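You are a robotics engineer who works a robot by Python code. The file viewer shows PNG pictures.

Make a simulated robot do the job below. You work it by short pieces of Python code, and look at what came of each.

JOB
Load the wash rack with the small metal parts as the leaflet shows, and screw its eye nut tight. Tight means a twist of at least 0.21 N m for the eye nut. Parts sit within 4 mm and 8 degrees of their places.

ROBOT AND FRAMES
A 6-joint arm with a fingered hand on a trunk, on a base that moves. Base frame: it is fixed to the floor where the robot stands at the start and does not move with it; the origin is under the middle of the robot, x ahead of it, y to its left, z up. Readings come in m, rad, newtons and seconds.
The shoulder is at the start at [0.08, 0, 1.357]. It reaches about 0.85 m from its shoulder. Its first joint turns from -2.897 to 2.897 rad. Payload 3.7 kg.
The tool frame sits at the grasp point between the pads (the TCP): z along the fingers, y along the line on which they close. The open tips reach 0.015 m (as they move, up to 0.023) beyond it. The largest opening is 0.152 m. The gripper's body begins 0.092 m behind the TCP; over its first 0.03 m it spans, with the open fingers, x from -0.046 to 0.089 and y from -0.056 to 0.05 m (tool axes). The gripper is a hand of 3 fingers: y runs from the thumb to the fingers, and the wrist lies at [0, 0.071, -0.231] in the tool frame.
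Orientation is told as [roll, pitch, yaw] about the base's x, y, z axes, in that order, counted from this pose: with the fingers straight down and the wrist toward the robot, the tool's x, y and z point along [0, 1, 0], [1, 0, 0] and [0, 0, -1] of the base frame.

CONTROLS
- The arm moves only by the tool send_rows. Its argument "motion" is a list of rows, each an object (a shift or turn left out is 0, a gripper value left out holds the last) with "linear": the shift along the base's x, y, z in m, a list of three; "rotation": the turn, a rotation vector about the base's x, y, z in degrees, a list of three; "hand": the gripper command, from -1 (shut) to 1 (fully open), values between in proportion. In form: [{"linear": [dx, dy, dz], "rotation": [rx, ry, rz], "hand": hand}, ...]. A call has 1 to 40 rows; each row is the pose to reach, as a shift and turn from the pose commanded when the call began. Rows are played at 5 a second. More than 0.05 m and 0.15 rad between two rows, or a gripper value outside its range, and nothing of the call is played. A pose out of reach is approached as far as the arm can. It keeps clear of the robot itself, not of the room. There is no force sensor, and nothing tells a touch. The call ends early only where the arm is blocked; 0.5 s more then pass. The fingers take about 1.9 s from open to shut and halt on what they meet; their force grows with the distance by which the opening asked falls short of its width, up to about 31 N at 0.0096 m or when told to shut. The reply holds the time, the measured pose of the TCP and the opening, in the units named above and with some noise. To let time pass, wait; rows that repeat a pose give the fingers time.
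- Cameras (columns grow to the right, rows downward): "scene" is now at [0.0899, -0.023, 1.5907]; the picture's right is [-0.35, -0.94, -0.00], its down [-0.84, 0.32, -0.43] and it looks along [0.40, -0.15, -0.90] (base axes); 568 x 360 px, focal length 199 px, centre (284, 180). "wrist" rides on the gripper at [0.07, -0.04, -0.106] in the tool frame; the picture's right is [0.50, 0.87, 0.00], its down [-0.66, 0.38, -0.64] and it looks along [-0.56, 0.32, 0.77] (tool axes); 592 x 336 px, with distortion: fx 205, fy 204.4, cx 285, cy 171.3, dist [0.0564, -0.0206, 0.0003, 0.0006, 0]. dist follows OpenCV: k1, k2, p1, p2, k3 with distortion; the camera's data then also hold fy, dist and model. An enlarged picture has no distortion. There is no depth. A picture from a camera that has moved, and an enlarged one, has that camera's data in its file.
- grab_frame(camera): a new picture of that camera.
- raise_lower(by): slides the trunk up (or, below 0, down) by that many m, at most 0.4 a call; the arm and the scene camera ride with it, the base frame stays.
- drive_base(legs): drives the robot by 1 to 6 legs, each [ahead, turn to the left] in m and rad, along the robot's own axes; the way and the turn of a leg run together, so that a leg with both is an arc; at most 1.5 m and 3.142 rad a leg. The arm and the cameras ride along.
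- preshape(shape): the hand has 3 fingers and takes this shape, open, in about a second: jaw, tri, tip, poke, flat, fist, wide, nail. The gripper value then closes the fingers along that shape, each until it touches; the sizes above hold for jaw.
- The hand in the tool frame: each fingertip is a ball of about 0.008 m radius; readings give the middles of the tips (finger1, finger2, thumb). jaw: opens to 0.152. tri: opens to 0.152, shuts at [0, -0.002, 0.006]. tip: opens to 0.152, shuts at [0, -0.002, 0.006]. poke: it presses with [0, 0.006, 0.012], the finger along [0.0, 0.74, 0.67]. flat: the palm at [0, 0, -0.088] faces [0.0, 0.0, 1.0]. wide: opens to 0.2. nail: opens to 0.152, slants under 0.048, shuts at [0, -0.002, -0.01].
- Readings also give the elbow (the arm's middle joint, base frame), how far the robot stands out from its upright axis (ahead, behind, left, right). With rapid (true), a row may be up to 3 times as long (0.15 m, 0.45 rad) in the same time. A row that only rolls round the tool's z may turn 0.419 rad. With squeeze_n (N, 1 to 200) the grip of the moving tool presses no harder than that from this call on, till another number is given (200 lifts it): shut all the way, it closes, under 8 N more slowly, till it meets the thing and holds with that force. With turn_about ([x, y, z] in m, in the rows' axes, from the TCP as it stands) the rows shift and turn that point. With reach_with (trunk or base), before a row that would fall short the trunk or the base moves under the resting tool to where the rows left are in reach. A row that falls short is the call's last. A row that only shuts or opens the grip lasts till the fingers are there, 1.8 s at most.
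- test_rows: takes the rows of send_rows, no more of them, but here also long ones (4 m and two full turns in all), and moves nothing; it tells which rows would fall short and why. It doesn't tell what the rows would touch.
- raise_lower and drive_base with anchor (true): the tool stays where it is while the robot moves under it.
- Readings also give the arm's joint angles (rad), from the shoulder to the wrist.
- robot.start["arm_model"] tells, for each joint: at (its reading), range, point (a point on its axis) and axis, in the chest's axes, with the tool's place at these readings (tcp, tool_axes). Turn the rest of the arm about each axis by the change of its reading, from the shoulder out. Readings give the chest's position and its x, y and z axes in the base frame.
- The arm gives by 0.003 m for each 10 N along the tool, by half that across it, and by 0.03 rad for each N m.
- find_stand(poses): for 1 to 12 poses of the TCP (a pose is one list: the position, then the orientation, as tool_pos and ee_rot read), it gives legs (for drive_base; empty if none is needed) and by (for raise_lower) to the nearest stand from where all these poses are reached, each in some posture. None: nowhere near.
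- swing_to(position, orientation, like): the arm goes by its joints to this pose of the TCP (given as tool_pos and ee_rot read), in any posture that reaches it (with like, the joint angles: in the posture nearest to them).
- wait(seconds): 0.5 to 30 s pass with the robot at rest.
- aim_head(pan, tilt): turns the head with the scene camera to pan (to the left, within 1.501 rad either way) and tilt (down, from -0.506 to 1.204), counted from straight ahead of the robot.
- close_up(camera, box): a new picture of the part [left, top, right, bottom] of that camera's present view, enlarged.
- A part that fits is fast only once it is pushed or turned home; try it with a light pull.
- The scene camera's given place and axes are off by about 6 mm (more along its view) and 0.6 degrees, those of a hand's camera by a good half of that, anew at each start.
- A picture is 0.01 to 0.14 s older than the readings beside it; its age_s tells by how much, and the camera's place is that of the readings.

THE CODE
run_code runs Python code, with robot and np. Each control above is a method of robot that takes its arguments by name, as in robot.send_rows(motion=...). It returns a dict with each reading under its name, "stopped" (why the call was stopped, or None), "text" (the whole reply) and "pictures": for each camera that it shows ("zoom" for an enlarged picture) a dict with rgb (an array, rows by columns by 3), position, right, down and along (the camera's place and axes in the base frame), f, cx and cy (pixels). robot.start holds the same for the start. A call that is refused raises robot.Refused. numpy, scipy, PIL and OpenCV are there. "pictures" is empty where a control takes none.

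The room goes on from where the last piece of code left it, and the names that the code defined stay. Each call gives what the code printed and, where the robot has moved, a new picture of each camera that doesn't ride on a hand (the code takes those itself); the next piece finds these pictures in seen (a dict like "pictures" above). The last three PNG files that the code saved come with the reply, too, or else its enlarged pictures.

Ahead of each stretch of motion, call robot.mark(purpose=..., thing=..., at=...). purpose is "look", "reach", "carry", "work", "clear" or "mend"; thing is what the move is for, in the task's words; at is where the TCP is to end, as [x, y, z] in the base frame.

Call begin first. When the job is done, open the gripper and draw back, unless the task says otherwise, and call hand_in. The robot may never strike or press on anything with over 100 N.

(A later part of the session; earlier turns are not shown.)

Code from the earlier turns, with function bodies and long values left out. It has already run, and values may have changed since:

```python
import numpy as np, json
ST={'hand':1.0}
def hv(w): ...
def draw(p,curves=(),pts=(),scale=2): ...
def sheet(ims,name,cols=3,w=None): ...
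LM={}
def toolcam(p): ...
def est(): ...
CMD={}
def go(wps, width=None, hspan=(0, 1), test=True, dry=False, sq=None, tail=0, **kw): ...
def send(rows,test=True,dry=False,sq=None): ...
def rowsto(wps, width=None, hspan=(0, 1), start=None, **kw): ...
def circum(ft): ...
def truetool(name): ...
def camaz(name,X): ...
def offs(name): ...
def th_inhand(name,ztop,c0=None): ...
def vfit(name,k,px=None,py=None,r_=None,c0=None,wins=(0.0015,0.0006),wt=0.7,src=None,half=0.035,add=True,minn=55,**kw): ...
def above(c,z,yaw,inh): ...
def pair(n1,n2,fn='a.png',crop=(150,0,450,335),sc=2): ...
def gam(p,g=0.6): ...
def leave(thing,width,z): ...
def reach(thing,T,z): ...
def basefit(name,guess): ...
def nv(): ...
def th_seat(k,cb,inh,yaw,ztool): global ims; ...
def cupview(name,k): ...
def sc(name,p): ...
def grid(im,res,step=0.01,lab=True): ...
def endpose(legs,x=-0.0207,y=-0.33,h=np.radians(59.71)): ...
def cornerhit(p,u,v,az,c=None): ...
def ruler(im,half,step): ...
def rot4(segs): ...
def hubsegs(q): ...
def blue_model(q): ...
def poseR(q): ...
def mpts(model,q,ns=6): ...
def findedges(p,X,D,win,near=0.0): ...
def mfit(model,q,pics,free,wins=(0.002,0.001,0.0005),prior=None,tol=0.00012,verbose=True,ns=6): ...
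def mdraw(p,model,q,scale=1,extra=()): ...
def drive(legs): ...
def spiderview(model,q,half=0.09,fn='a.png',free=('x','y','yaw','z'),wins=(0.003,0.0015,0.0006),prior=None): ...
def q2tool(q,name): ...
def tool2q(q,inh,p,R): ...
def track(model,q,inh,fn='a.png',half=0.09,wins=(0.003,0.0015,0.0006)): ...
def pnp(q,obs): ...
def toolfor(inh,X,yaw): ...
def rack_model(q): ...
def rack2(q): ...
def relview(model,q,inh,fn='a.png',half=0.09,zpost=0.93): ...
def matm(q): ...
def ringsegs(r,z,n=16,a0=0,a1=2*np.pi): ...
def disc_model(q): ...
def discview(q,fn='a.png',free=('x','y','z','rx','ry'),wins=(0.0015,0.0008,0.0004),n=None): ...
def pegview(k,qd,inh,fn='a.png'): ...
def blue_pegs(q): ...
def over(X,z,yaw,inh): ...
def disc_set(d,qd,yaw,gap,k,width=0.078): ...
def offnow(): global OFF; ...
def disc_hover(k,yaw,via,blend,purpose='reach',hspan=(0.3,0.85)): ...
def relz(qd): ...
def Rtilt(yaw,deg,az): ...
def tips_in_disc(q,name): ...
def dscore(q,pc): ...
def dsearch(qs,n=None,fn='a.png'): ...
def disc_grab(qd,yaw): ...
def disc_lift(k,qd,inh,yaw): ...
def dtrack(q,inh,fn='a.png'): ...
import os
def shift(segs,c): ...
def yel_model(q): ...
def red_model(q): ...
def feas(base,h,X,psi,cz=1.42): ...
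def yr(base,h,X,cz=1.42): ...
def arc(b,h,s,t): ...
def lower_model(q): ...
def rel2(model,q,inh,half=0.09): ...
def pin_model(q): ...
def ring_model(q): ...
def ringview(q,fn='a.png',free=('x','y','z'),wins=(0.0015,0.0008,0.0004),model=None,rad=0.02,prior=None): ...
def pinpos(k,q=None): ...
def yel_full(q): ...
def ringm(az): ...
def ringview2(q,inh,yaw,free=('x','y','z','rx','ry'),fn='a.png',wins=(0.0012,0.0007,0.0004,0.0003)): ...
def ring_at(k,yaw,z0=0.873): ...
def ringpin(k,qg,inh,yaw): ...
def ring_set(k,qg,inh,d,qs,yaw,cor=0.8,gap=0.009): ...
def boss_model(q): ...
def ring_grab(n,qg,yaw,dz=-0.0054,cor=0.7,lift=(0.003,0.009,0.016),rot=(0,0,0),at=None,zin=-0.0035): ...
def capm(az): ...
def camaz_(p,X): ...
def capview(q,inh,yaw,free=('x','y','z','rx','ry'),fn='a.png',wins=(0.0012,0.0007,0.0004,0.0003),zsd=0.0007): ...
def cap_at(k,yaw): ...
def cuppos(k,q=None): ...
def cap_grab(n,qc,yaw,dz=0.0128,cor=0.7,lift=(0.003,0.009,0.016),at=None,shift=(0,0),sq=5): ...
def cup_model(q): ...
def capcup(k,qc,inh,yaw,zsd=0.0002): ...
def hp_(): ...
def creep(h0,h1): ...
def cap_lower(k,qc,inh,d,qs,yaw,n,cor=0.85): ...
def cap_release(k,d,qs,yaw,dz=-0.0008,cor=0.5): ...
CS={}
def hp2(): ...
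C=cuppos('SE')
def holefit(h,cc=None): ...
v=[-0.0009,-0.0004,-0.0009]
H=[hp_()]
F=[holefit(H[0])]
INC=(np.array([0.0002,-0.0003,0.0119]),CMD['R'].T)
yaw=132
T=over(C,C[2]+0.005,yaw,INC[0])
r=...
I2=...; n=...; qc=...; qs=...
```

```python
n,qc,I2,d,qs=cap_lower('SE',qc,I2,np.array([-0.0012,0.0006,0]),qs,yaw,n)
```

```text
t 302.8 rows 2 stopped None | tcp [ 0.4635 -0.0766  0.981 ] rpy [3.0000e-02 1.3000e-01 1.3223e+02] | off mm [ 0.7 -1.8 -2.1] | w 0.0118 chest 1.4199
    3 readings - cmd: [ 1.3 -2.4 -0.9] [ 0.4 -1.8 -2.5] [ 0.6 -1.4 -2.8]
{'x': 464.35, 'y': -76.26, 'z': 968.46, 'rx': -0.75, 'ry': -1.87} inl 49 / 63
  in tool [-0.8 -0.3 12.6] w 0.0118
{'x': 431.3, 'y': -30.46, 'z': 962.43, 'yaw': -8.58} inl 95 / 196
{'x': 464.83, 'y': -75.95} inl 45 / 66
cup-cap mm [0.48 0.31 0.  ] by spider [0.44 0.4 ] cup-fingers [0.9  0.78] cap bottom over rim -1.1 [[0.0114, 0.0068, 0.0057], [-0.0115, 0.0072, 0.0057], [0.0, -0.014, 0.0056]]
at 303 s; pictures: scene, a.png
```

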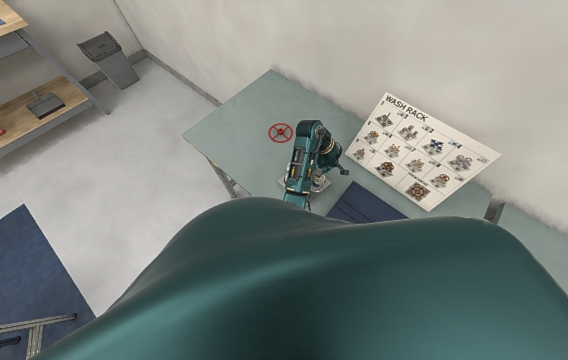

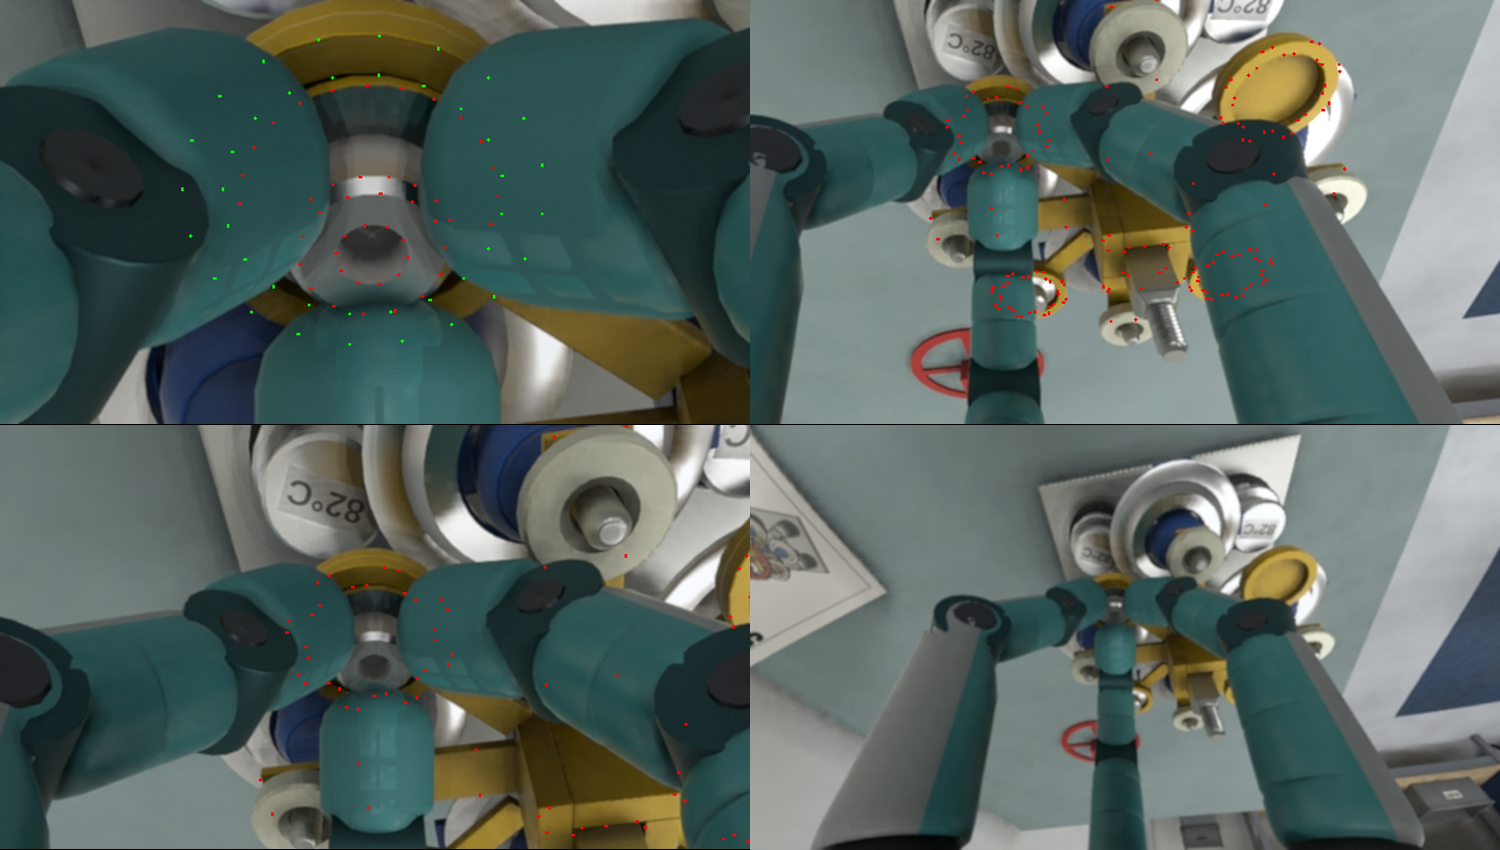

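```python
n,CS['SE']=cap_release('SE',d,qs,yaw,dz=-0.0006,cor=0.7)
```

```text
t 304.3 rows 2 stopped None | tcp [ 0.4636 -0.0766  0.98  ] rpy [-3.0000e-02  1.5000e-01  1.3223e+02] | off mm [ 0.5 -2.1 -2.5] | w 0.0184 chest 1.4198
    3 readings - cmd: [ 0.7 -3.1 -2.6] [ 0.3 -1.7 -2.2] [ 0.4 -1.6 -2.7]
[[0.0157, 0.0085, 0.0055], [-0.0144, 0.0074, 0.0045], [0.0007, -0.017, 0.0058]]
{'x': 465.4, 'y': -75.05, 'z': 964.65, 'rx': 4.72, 'ry': -2.28} inl 47 / 78
  in tool [-2.4  0.  15.3] w 0.0184
cap-cup [ 0.6  0.8 -5. ]
at 304 s; pictures: scene, a.png
```

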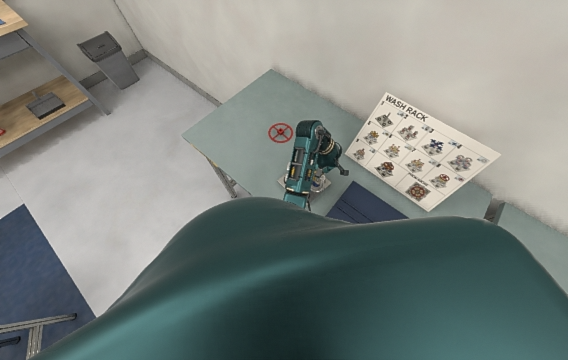

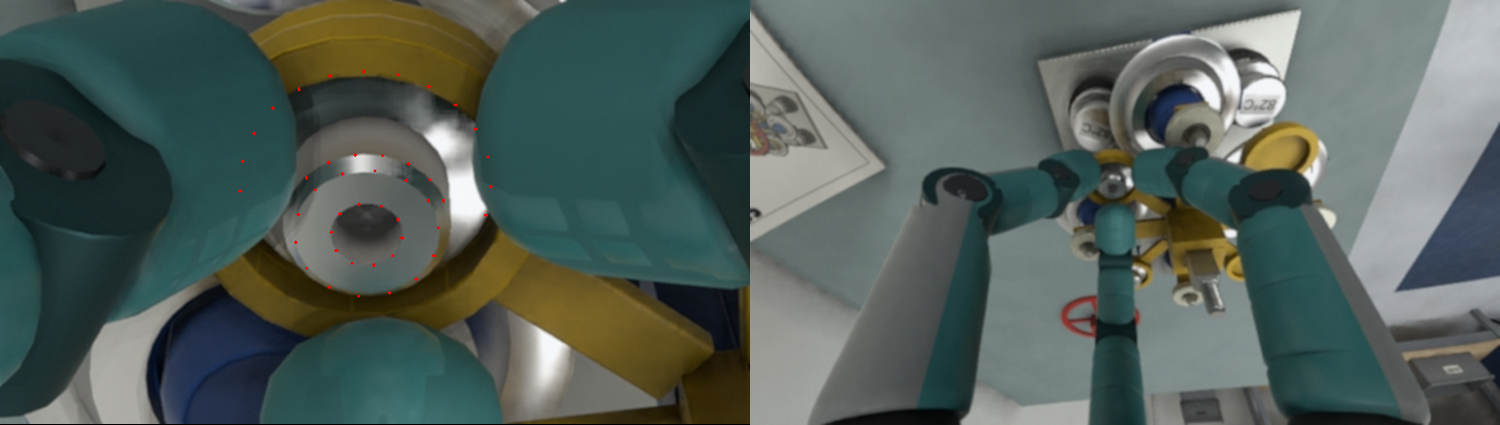

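```python
offnow();yaw=118
a=CMD['p'].copy();T=over(LM['cap4'],0.898,yaw,np.array([0,0,0]))
reach('cap',T,0.8845)
r=go([((a[0],a[1]-0.001,1.008),132),((0.42,-0.19,0.995),130),((T[0]+0.003,T[1]+0.008,0.925),yaw),(T,yaw)],blend=[0.012,0.05,0.022],vmax=1,vstart=0.25,vend=0.15)
if r: print(ST['last']['fingertips']);n,qc=cap_at('cap4',yaw)
```

```text
t 307.4 rows 13 stopped None | tcp [ 0.313  -0.4428  0.8966] rpy [-2.0000e-02  2.6000e-01  1.1833e+02] | off mm [ 0.1 -0.6 -3. ] | w 0.0184 chest 1.4198
    3 readings - cmd: [ 0.3 -0.9 -2. ] [-0.1 -1.  -3.5] [ 0.2 -0.  -3.5]
[[0.0157, 0.0085, 0.0055], [-0.0145, 0.0088, 0.0051], [0.0007, -0.017, 0.0058]]
{'x': 312.93, 'y': -442.62} inl 55 / 80
  in tool [ 0.   0.3 23.6] w 0.0184
at 307 s; pictures: scene, a.png
```

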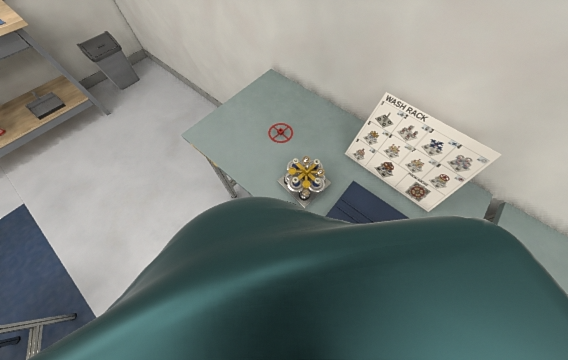

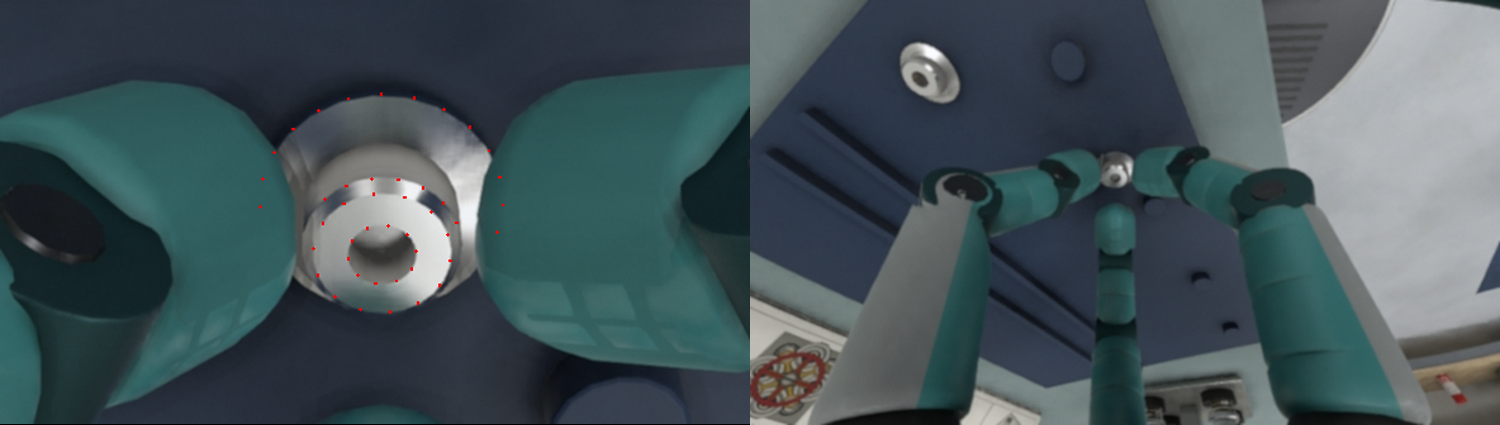

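```python
def cap_pick(n,qc,yaw,at,low,lowyaw):
    p,R=truetool(n);e=np.array([qc['x'],qc['y'],0])-p;g=CMD['p']+np.array([0.7*e[0],0.7*e[1],qc['z']+0.0110-p[2]])
    send(rowsto([(g,yaw)],vmax=0.14,vstart=0.14,vend=0.06));print(ST['last']['fingertips'])
    send([{'linear':[0,0,0],'rotation':[0,0,0],'hand':-1.0}],sq=3,test=False);print(ST['last']['fingertips'],circum(ST['last']['fingertips']))
    zin=est()[0][2]-qc['z'];F=[holefit(hp_())];ok=False
    if 0.009<ST['last']['gripper_width']<0.014:
        robot.mark(purpose='carry',thing='cap',at=[float(v) for v in at]);a=CMD['p'].copy()
        send([{'linear':[0,0,0.003],'rotation':[0,0,0]}]+rowsto([(a+[0.001,0.002,0.015],yaw),(np.array([low[0],low[1],a[2]+0.018]),lowyaw)],start=(a+[0,0,0.003],CMD['R']),vmax=0.75,vstart=0.17,vend=0.3,blend=0.006))
        print(ST['last']['fingertips']);F.append(holefit(hp_(),F[0][0]));sl=(F[1][0]-F[0][0])@[0.866,-0.5]/0.84
        print('slip down mm',round(sl*1000,2),'zin',round(zin*1000,1));ok=sl<0.0004 and ST['last']['gripper_width']>0.009
    print([(f[0]*1000).round(2) for f in F]);sheet([f[1] for f in F],'b.png',cols=2,w=700)
    return (np.array([*F[-1][0],0.012]),CMD['R'].T),ok
C=cuppos('SW')
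INC,ok=cap_pick(n,qc,yaw,[C[0],C[1],0.98],(0.35,-0.26),135);print(ok)
if ok:
    offnow();yaw=156;T=over(C,C[2]+0.005,yaw,INC[0])
    r=go([((0.37,-0.18,0.99),148),((T[0]-0.001,T[1]-0.005,1.003),yaw),(T,yaw)],blend=[0.04,0.01],vmax=0.75,vstart=0.25,vend=0.12)
    if r:
        print((holefit(hp_())[0]*1000).round(2));n,qc,I2,d,qs=capcup('SW',qc,(INC[0],CMD['R'].T),yaw)
```

```text
t 308.5 rows 3 stopped None | tcp [ 0.3139 -0.4428  0.8841] rpy [-1.0000e-02  3.9000e-01  1.1838e+02] | off mm [ 1.  -0.8 -2.9] | w 0.0184 chest 1.4198
    3 readings - cmd: [ 1.2 -1.4 -2.5] [ 1.3 -0.7 -4. ] [ 0.5 -0.2 -2.1]
[[0.0157, 0.0085, 0.0055], [-0.0145, 0.0088, 0.0051], [0.0007, -0.017, 0.0058]]
t 309.4 rows 1 stopped None | tcp [ 0.3133 -0.4427  0.8848] rpy [-4.0000e-02  3.5000e-01  1.1836e+02] | off mm [ 0.4 -0.7 -2.2] | w 0.0089 chest 1.4198
    3 readings - cmd: [ 1.1 -1.5 -2. ] [-0.2 -0.9 -2.4] [ 0.2  0.2 -2.3]
[[0.0112, 0.007, 0.0059], [-0.0112, 0.0059, 0.0069], [-0.0006, -0.0133, 0.0056]] (array([ 0.00032955, -0.00026077]), np.float64(0.0130723199572068))
[array([0.82, 0.3 ])]
False
at 309 s; pictures: scene, b.png
```

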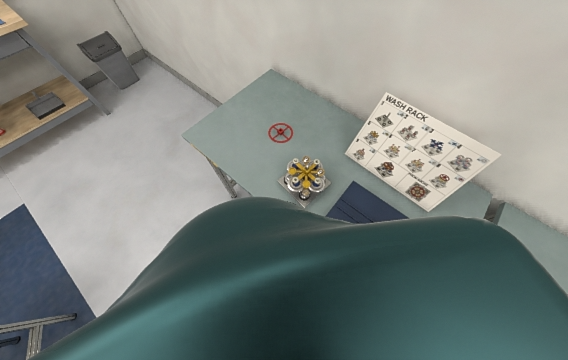

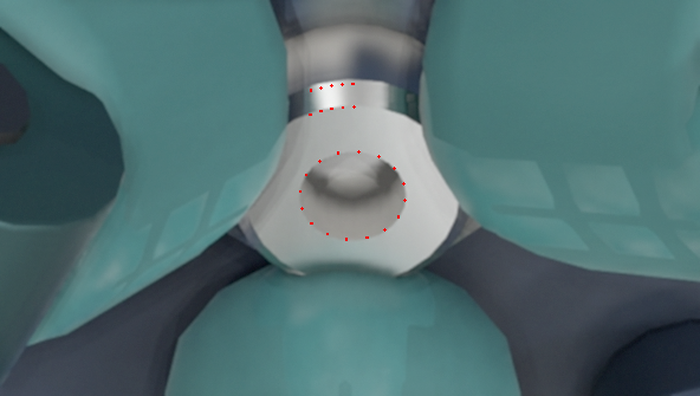

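```python
def cap_low(F0,yaw,at,low,lowyaw):
    robot.mark(purpose='carry',thing='cap',at=[float(v) for v in at]);a=CMD['p'].copy()
    send([{'linear':[0,0,0.003],'rotation':[0,0,0]}]+rowsto([(a+[0.001,0.002,0.015],yaw),(np.array([low[0],low[1],a[2]+0.018]),lowyaw)],start=(a+[0,0,0.003],CMD['R']),vmax=0.75,vstart=0.17,vend=0.3,blend=0.006))
    print(ST['last']['fingertips']);F=[F0,holefit(hp_(),F0[0])];sl=(F[1][0]-F[0][0])@[0.866,-0.5]/0.84
    print('slip down mm',round(sl*1000,2));ok=abs(sl)<0.0004 and circum(ST['last']['fingertips'])[1]>0.0125
    print([(f[0]*1000).round(2) for f in F]);sheet([f[1] for f in F],'b.png',cols=2,w=700)
    return (np.array([*F[-1][0],0.012]),CMD['R'].T),ok
INC,ok=cap_low(holefit(hp_()),yaw,[C[0],C[1],0.98],(0.35,-0.26),135);print(ok)
if ok:
    offnow();yaw=156;T=over(C,C[2]+0.005,yaw,INC[0])
    r=go([((0.37,-0.18,0.99),148),((T[0]-0.001,T[1]-0.005,1.003),yaw),(T,yaw)],blend=[0.04,0.01],vmax=0.75,vstart=0.25,vend=0.12)
    if r:
        print((holefit(hp_())[0]*1000).round(2));n,qc,I2,d,qs=capcup('SW',qc,(INC[0],CMD['R'].T),yaw)
```

```text
t 311.7 rows 9 stopped None | tcp [ 0.3519 -0.2616  0.9023] rpy [  0.39   0.48 134.99] | off mm [ 1.9 -1.6 -2.7] | w 0.0086 chest 1.4198
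    3 readings - cmd: [ 2.3 -2.6 -2.7] [ 2.2 -1.5 -2.3] [ 1.2 -0.5 -2.9]
[[0.0112, 0.007, 0.0059], [-0.0112, 0.0059, 0.0069], [-0.0006, -0.0133, 0.0056]]
slip down mm -0.22
[array([0.82, 0.3 ]), array([0.77, 0.6 ])]
True
t 314.1 rows 10 stopped None | tcp [ 0.3849 -0.0646  0.9856] rpy [  0.19   0.22 155.92] | off mm [-1.  -1.6 -2.1] | w 0.0089 chest 1.4198
    3 readings - cmd: [-1.8 -2.6 -2.2] [-0.7 -1.7 -2. ] [-0.6 -0.6 -2.2]
[0.55 0.5 ]
{'x': 384.16, 'y': -64.51, 'z': 973.28, 'rx': 0.37, 'ry': -0.15} inl 47 / 60
  in tool [ 0.1  0.7 12.4] w 0.0089
{'x': 431.52, 'y': -29.89, 'z': 961.99, 'yaw': -8.2} inl 127 / 200
{'x': 386.36, 'y': -63.68} inl 50 / 70
cup-cap mm [2.2  0.83 0.  ] by spider [2.18 0.84] cup-fingers [1.39 1.36] cap bottom over rim 4.1 [[0.0112, 0.007, 0.0059], [-0.0112, 0.0059, 0.0069], [-0.0006, -0.0133, 0.0056]]
at 314 s; pictures: scene, b.png, a.png
```

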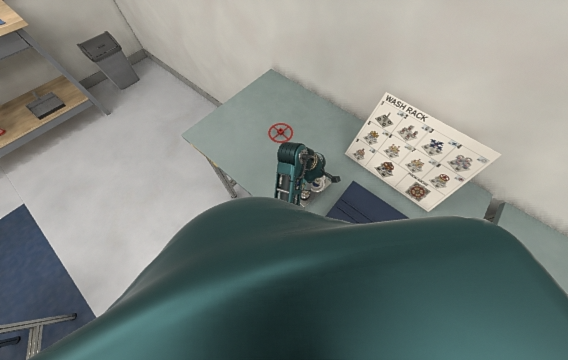

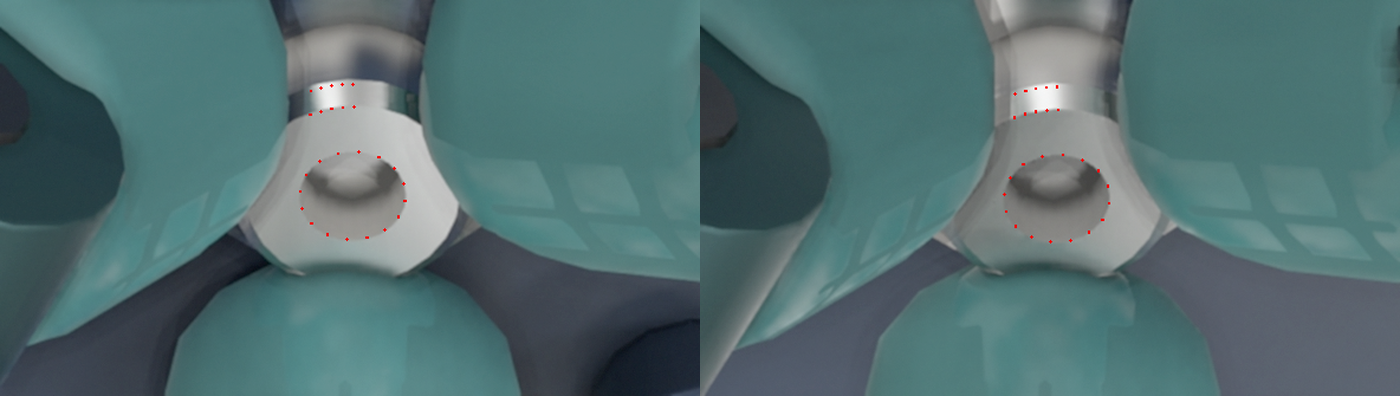

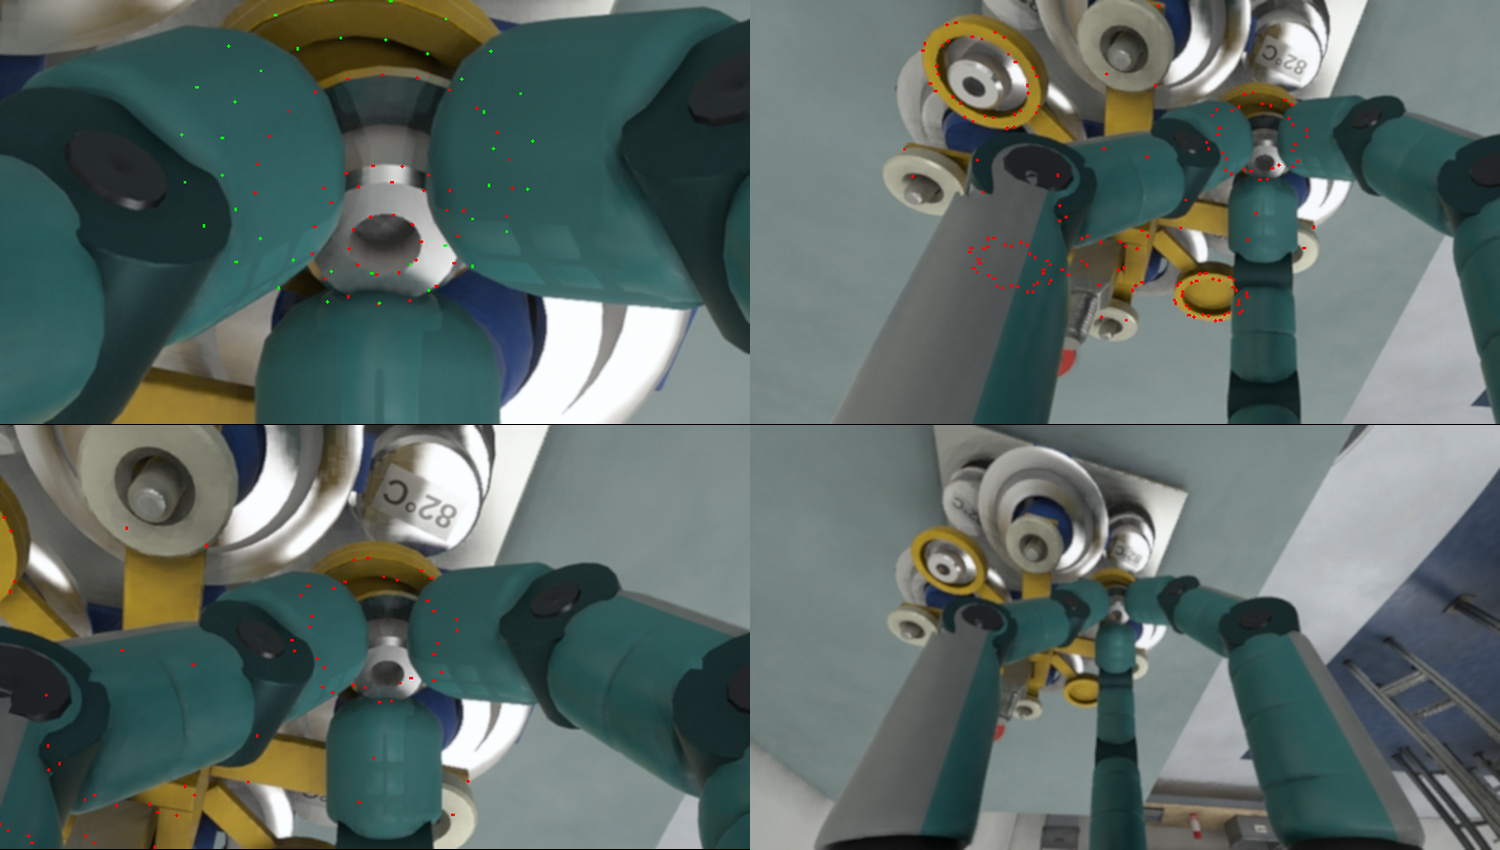

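```python
n,qc,I2,d,qs=cap_lower('SW',qc,I2,d,qs,yaw,n,cor=0.8)
os.replace('a.png','c.png')
if np.linalg.norm(d)<0.0009: n,CS['SW']=cap_release('SW',d,qs,yaw,dz=-0.0006,cor=0.7)
```

```text
t 314.8 rows 2 stopped None | tcp [ 0.3872 -0.0634  0.9811] rpy [  0.18   0.22 155.85] | off mm [-0.4 -1.1 -2. ] | w 0.0089 chest 1.4199
    3 readings - cmd: [-0.5 -2.5 -1.1] [-0.5 -0.4 -2.6] [-0.1 -0.5 -2.4]
{'x': 386.47, 'y': -63.35, 'z': 968.55, 'rx': 0.14, 'ry': 0.17} inl 52 / 59
  in tool [ 0.2  0.8 12.5] w 0.0089
{'x': 431.32, 'y': -30.56, 'z': 961.91, 'yaw': -8.19} inl 131 / 201
{'x': 386.23, 'y': -64.35} inl 55 / 71
cup-cap mm [-0.24 -0.99  0.  ] by spider [-0.32 -1.  ] cup-fingers [-1.16 -0.03] cap bottom over rim -0.5 [[0.0112, 0.007, 0.0059], [-0.0108, 0.0053, 0.006], [-0.0006, -0.0133, 0.0056]]
at 315 s; pictures: scene, c.png
```

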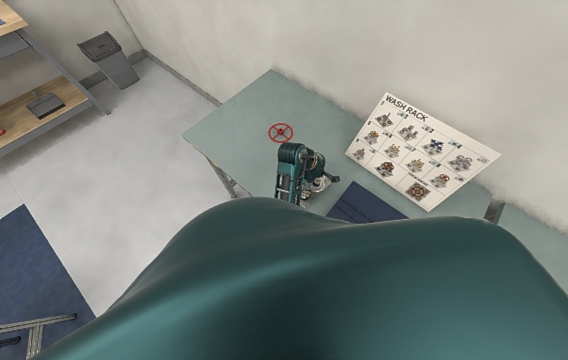

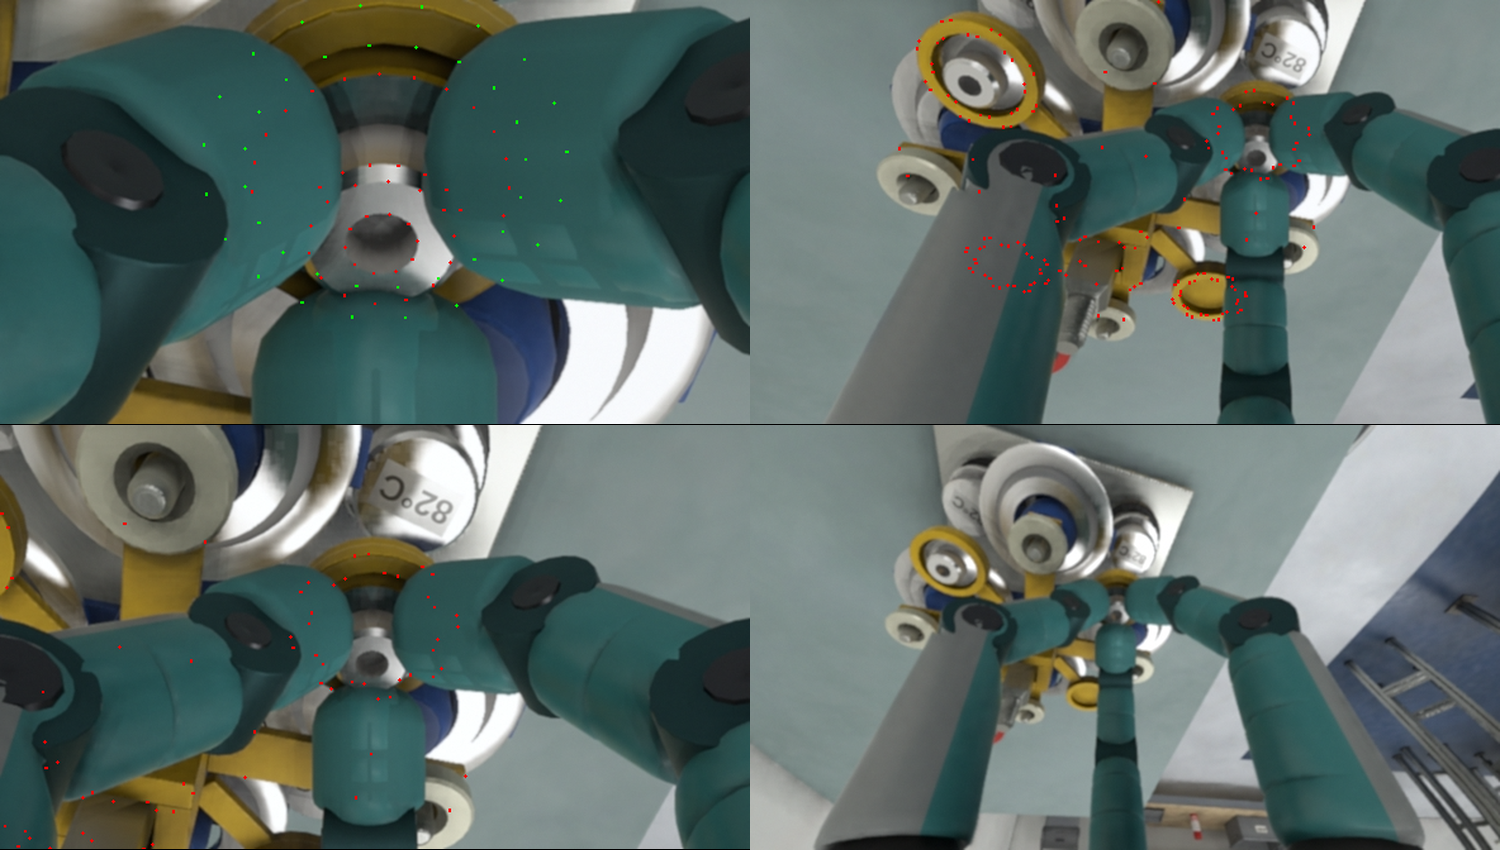

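```python
n,CS['SW']=cap_release('SW',d,qs,yaw,dz=-0.0008,cor=0.85)
```

```text
t 316.5 rows 2 stopped None | tcp [ 0.3874 -0.0637  0.9794] rpy [  0.18   0.2  155.87] | off mm [-0.  -0.5 -2.8] | w 0.0196 chest 1.4198
    3 readings - cmd: [ 0.3 -0.1 -2.4] [-0.2 -0.9 -3.1] [-0.1 -0.4 -3. ]
[[0.0156, 0.0096, 0.0055], [-0.0167, 0.0105, 0.0077], [-0.0005, -0.018, 0.0063]]
{'x': 386.26, 'y': -63.0, 'z': 964.48, 'rx': 3.34, 'ry': -0.48} inl 57 / 79
  in tool [-0.2  1.4 15. ] w 0.0196
cap-cup [ 0.1  1.4 -4.6]
at 316 s; pictures: scene, a.png
```

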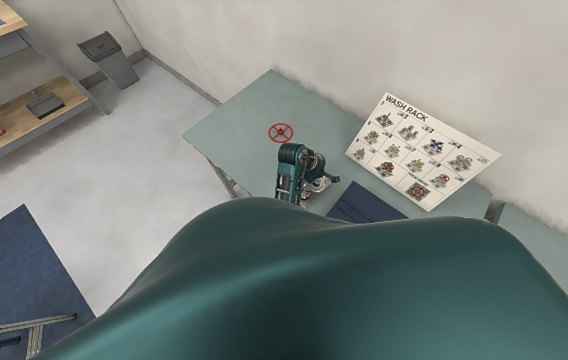

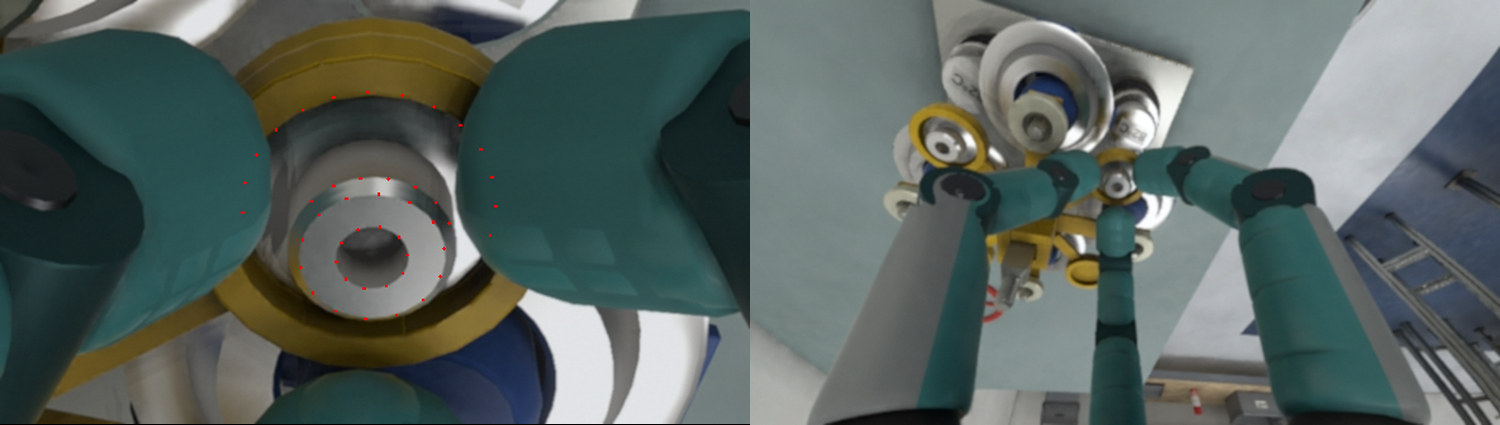

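```python
offnow();yaw=115
a=CMD['p'].copy();T=over(LM['cap3'],0.898,yaw,np.array([0,0,0]))
reach('cap',T,0.8845)
r=go([((a[0],a[1]-0.001,1.008),155),((0.375,-0.19,0.99),142),((T[0],T[1]+0.008,0.925),yaw),(T,yaw)],blend=[0.012,0.05,0.022],vmax=1,vstart=0.25,vend=0.15)
if r: print(ST['last']['fingertips']);n,qc=cap_at('cap3',yaw)
```

```text
t 320.0 rows 15 stopped None | tcp [ 0.3578 -0.5228  0.8966] rpy [  0.17   0.32 115.14] | off mm [ 2.1 -1.2 -3. ] | w 0.0196 chest 1.4198
    3 readings - cmd: [ 2.6 -2.  -3.3] [ 1.6 -1.2 -3. ] [ 2.  -0.6 -2.7]
[[0.0156, 0.0096, 0.0055], [-0.0164, 0.0083, 0.0066], [-0.0005, -0.018, 0.0063]]
{'x': 356.56, 'y': -522.88} inl 59 / 81
  in tool [ 1.1  0.6 23.6] w 0.0196
at 320 s; pictures: scene, a.png
```

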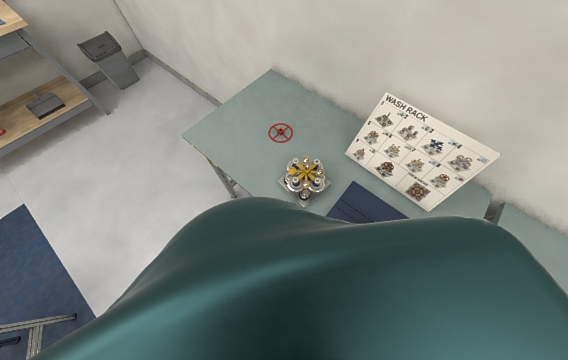

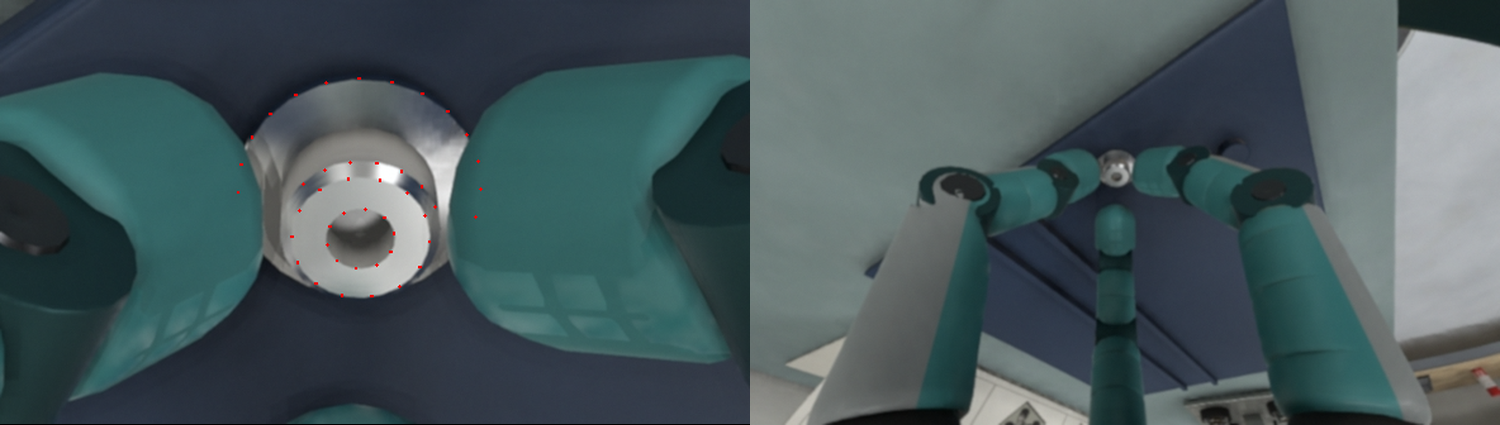

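```python
C=cuppos('NW')
p,R=truetool(n);e=np.array([qc['x'],qc['y'],0])-p;g=CMD['p']+np.array([0.8*e[0],0.8*e[1],qc['z']+0.0110-p[2]])
send(rowsto([(g,yaw)],vmax=0.14,vstart=0.14,vend=0.06));print(ST['last']['fingertips'])
send([{'linear':[0,0,0],'rotation':[0,0,0],'hand':-1.0}],sq=3,test=False);print(ST['last']['fingertips'],circum(ST['last']['fingertips']))
ok=False
if 0.0125<circum(ST['last']['fingertips'])[1]<0.0146 and est()[0][2]<0.8855:
    INC,ok=cap_low(holefit(hp_()),yaw,[C[0],C[1],0.98],(0.36,-0.27),137)
print(ok)
if ok:
    offnow();yaw=175;T=over(C,C[2]+0.005,yaw,INC[0])
    r=go([((0.365,-0.17,1.0),153),((0.378,-0.03,1.016),169),((T[0],T[1],1.012),yaw),(T,yaw)],blend=[0.04,0.02,0.012],vmax=0.75,vstart=0.25,vend=0.12)
    if r:
        print((holefit(hp_())[0]*1000).round(2));n,qc,I2,d,qs=capcup('NW',qc,(INC[0],CMD['R'].T),yaw)
```

```text
t 321.0 rows 3 stopped None | tcp [ 0.356  -0.5217  0.8843] rpy [  0.17   0.36 115.21] | off mm [ 1.2 -0.1 -2.7] | w 0.0197 chest 1.4198
    3 readings - cmd: [ 1.1 -0.8 -2.7] [ 1.1  0.  -2.8] [ 1.5  0.5 -2.6]
[[0.0156, 0.0096, 0.0055], [-0.0162, 0.0087, 0.0057], [-0.0005, -0.018, 0.0063]]
t 321.9 rows 1 stopped None | tcp [ 0.3556 -0.5216  0.884 ] rpy [  0.19   0.25 115.22] | off mm [ 0.8  0.  -3.1] | w 0.0137 chest 1.4198
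    3 readings - cmd: [ 0.8 -0.8 -2.9] [ 0.8 -0.1 -3. ] [ 0.8  1.  -3.2]
[[0.0121, 0.007, 0.0043], [-0.0117, 0.0074, 0.0052], [0.0003, -0.014, 0.0058]] (array([ 7.79830334e-05, -6.00095140e-05]), np.float64(0.013941758364116761))
t 324.5 rows 11 stopped None | tcp [ 0.3604 -0.2703  0.9027] rpy [  0.35   0.22 137.09] | off mm [ 0.4 -0.3 -2.3] | w 0.01 chest 1.4198
    3 readings - cmd: [ 0.8 -0.5 -2. ] [ 0.2 -0.7 -2.5] [ 0.1  0.5 -2.4]
[[0.0119, 0.0074, 0.0065], [-0.0102, 0.0072, 0.006], [0.0003, -0.014, 0.0058]]
slip down mm 0.52
[array([-0.16,  0.25]), array([ 0.18, -0.04])]
False
at 325 s; pictures: scene, b.png
```

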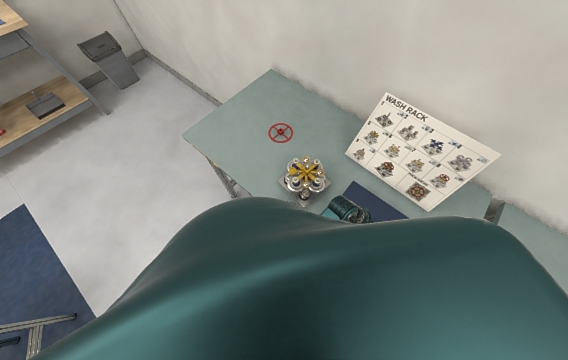

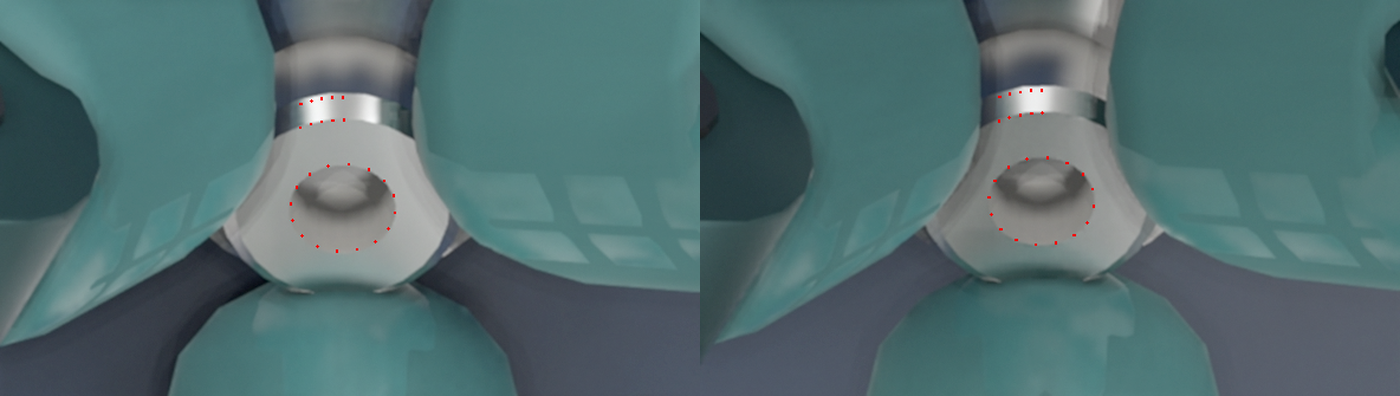

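```python
offnow();yaw=175;T=over(C,C[2]+0.005,yaw,INC[0])
r=go([((0.365,-0.17,1.0),153),((0.378,-0.03,1.016),169),((T[0],T[1],1.012),yaw),(T,yaw)],blend=[0.04,0.02,0.012],vmax=0.8,vstart=0.25,vend=0.12)
if r:
    print((holefit(hp_())[0]*1000).round(2));n,qc,I2,d,qs=capcup('NW',qc,(INC[0],CMD['R'].T),yaw)
```

```text
t 327.6 rows 13 stopped None | tcp [0.3973 0.0154 0.9859] rpy [1.3000e-01 3.5000e-01 1.7497e+02] | off mm [ 0.2 -0.2 -1.8] | w 0.0104 chest 1.4198
    3 readings - cmd: [ 0.4 -0.8 -1.3] [ 0.2 -0.2 -2.2] [-0.1  0.3 -2. ]
[0.36 0.04]
{'x': 397.22, 'y': 15.51, 'z': 973.63, 'rx': 1.4, 'ry': -0.73} inl 45 / 62
  in tool [-0.2  0.1 12.3] w 0.0104
{'x': 431.67, 'y': -30.41, 'z': 961.94, 'yaw': -8.54} inl 106 / 179
{'x': 398.25, 'y': 15.07} inl 42 / 71
cup-cap mm [ 1.03 -0.44  0.  ] by spider [ 0.93 -0.55] cup-fingers [1.31 0.69] cap bottom over rim 4.5 [[0.0119, 0.0074, 0.0065], [-0.0107, 0.006, 0.0061], [-0.0003, -0.0127, 0.0052]]
at 328 s; pictures: scene, a.png
```

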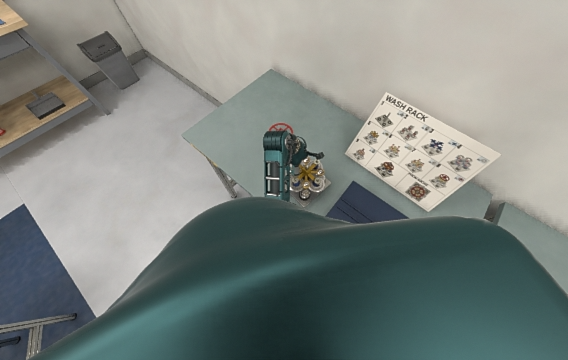

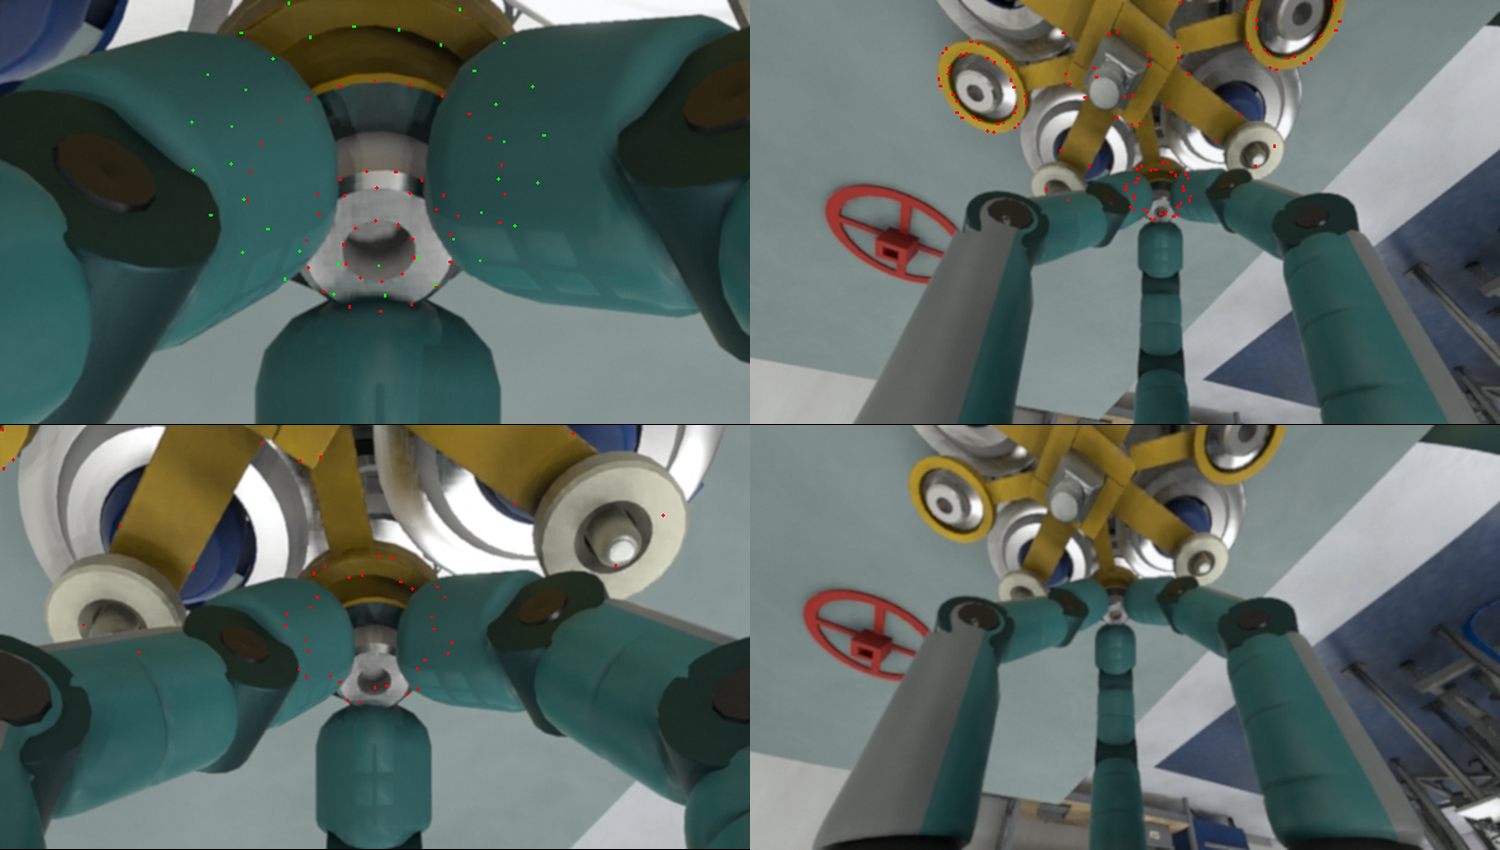

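```python
n,qc,I2,d,qs=cap_lower('NW',qc,I2,d,qs,yaw,n,cor=0.75)
os.replace('a.png','c.png')
if np.linalg.norm(d)<0.001: n,CS['NW']=cap_release('NW',d,qs,yaw,dz=-0.0007,cor=0.75)
```

```text
t 328.3 rows 2 stopped None | tcp [0.3982 0.0148 0.9811] rpy [1.3000e-01 3.9000e-01 1.7497e+02] | off mm [ 0.3 -0.5 -1.6] | w 0.0104 chest 1.4198
    3 readings - cmd: [ 0.2 -0.7 -1.1] [-0.2 -1.1 -1.8] [ 0.8  0.5 -2. ]
{'x': 398.07, 'y': 14.94, 'z': 968.71, 'rx': 1.22, 'ry': -0.46} inl 49 / 61
  in tool [-0.2  0.2 12.4] w 0.0104
{'x': 431.19, 'y': -31.08, 'z': 962.14, 'yaw': -9.09} inl 112 / 180
{'x': 398.2, 'y': 14.72} inl 43 / 70
cup-cap mm [ 0.13 -0.21  0.  ] by spider [ 0.03 -0.33] cup-fingers [0.35 0.93] cap bottom over rim -0.6 [[0.0119, 0.0074, 0.0065], [-0.0107, 0.006, 0.0061], [-0.0003, -0.0127, 0.0052]]
t 329.8 rows 2 stopped None | tcp [0.3984 0.0148 0.9801] rpy [1.7000e-01 4.2000e-01 1.7494e+02] | off mm [ 0.4 -0.3 -1.9] | w 0.0192 chest 1.4198
    3 readings - cmd: [ 0.3 -0.5 -1.5] [ 0.3 -0.7 -2.1] [ 0.6  0.4 -2.2]
[[0.0152, 0.0089, 0.0061], [-0.0157, 0.0088, 0.0062], [0.0002, -0.0185, 0.0052]]
{'x': 398.53, 'y': 14.06, 'z': 966.86, 'rx': -0.13, 'ry': 2.42} inl 59 / 79
  in tool [ 0.7 -0.1 13.3] w 0.0192
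cap-cup [ 0.4 -0.5 -2.4]
at 330 s; pictures: scene, c.png, a.png
```

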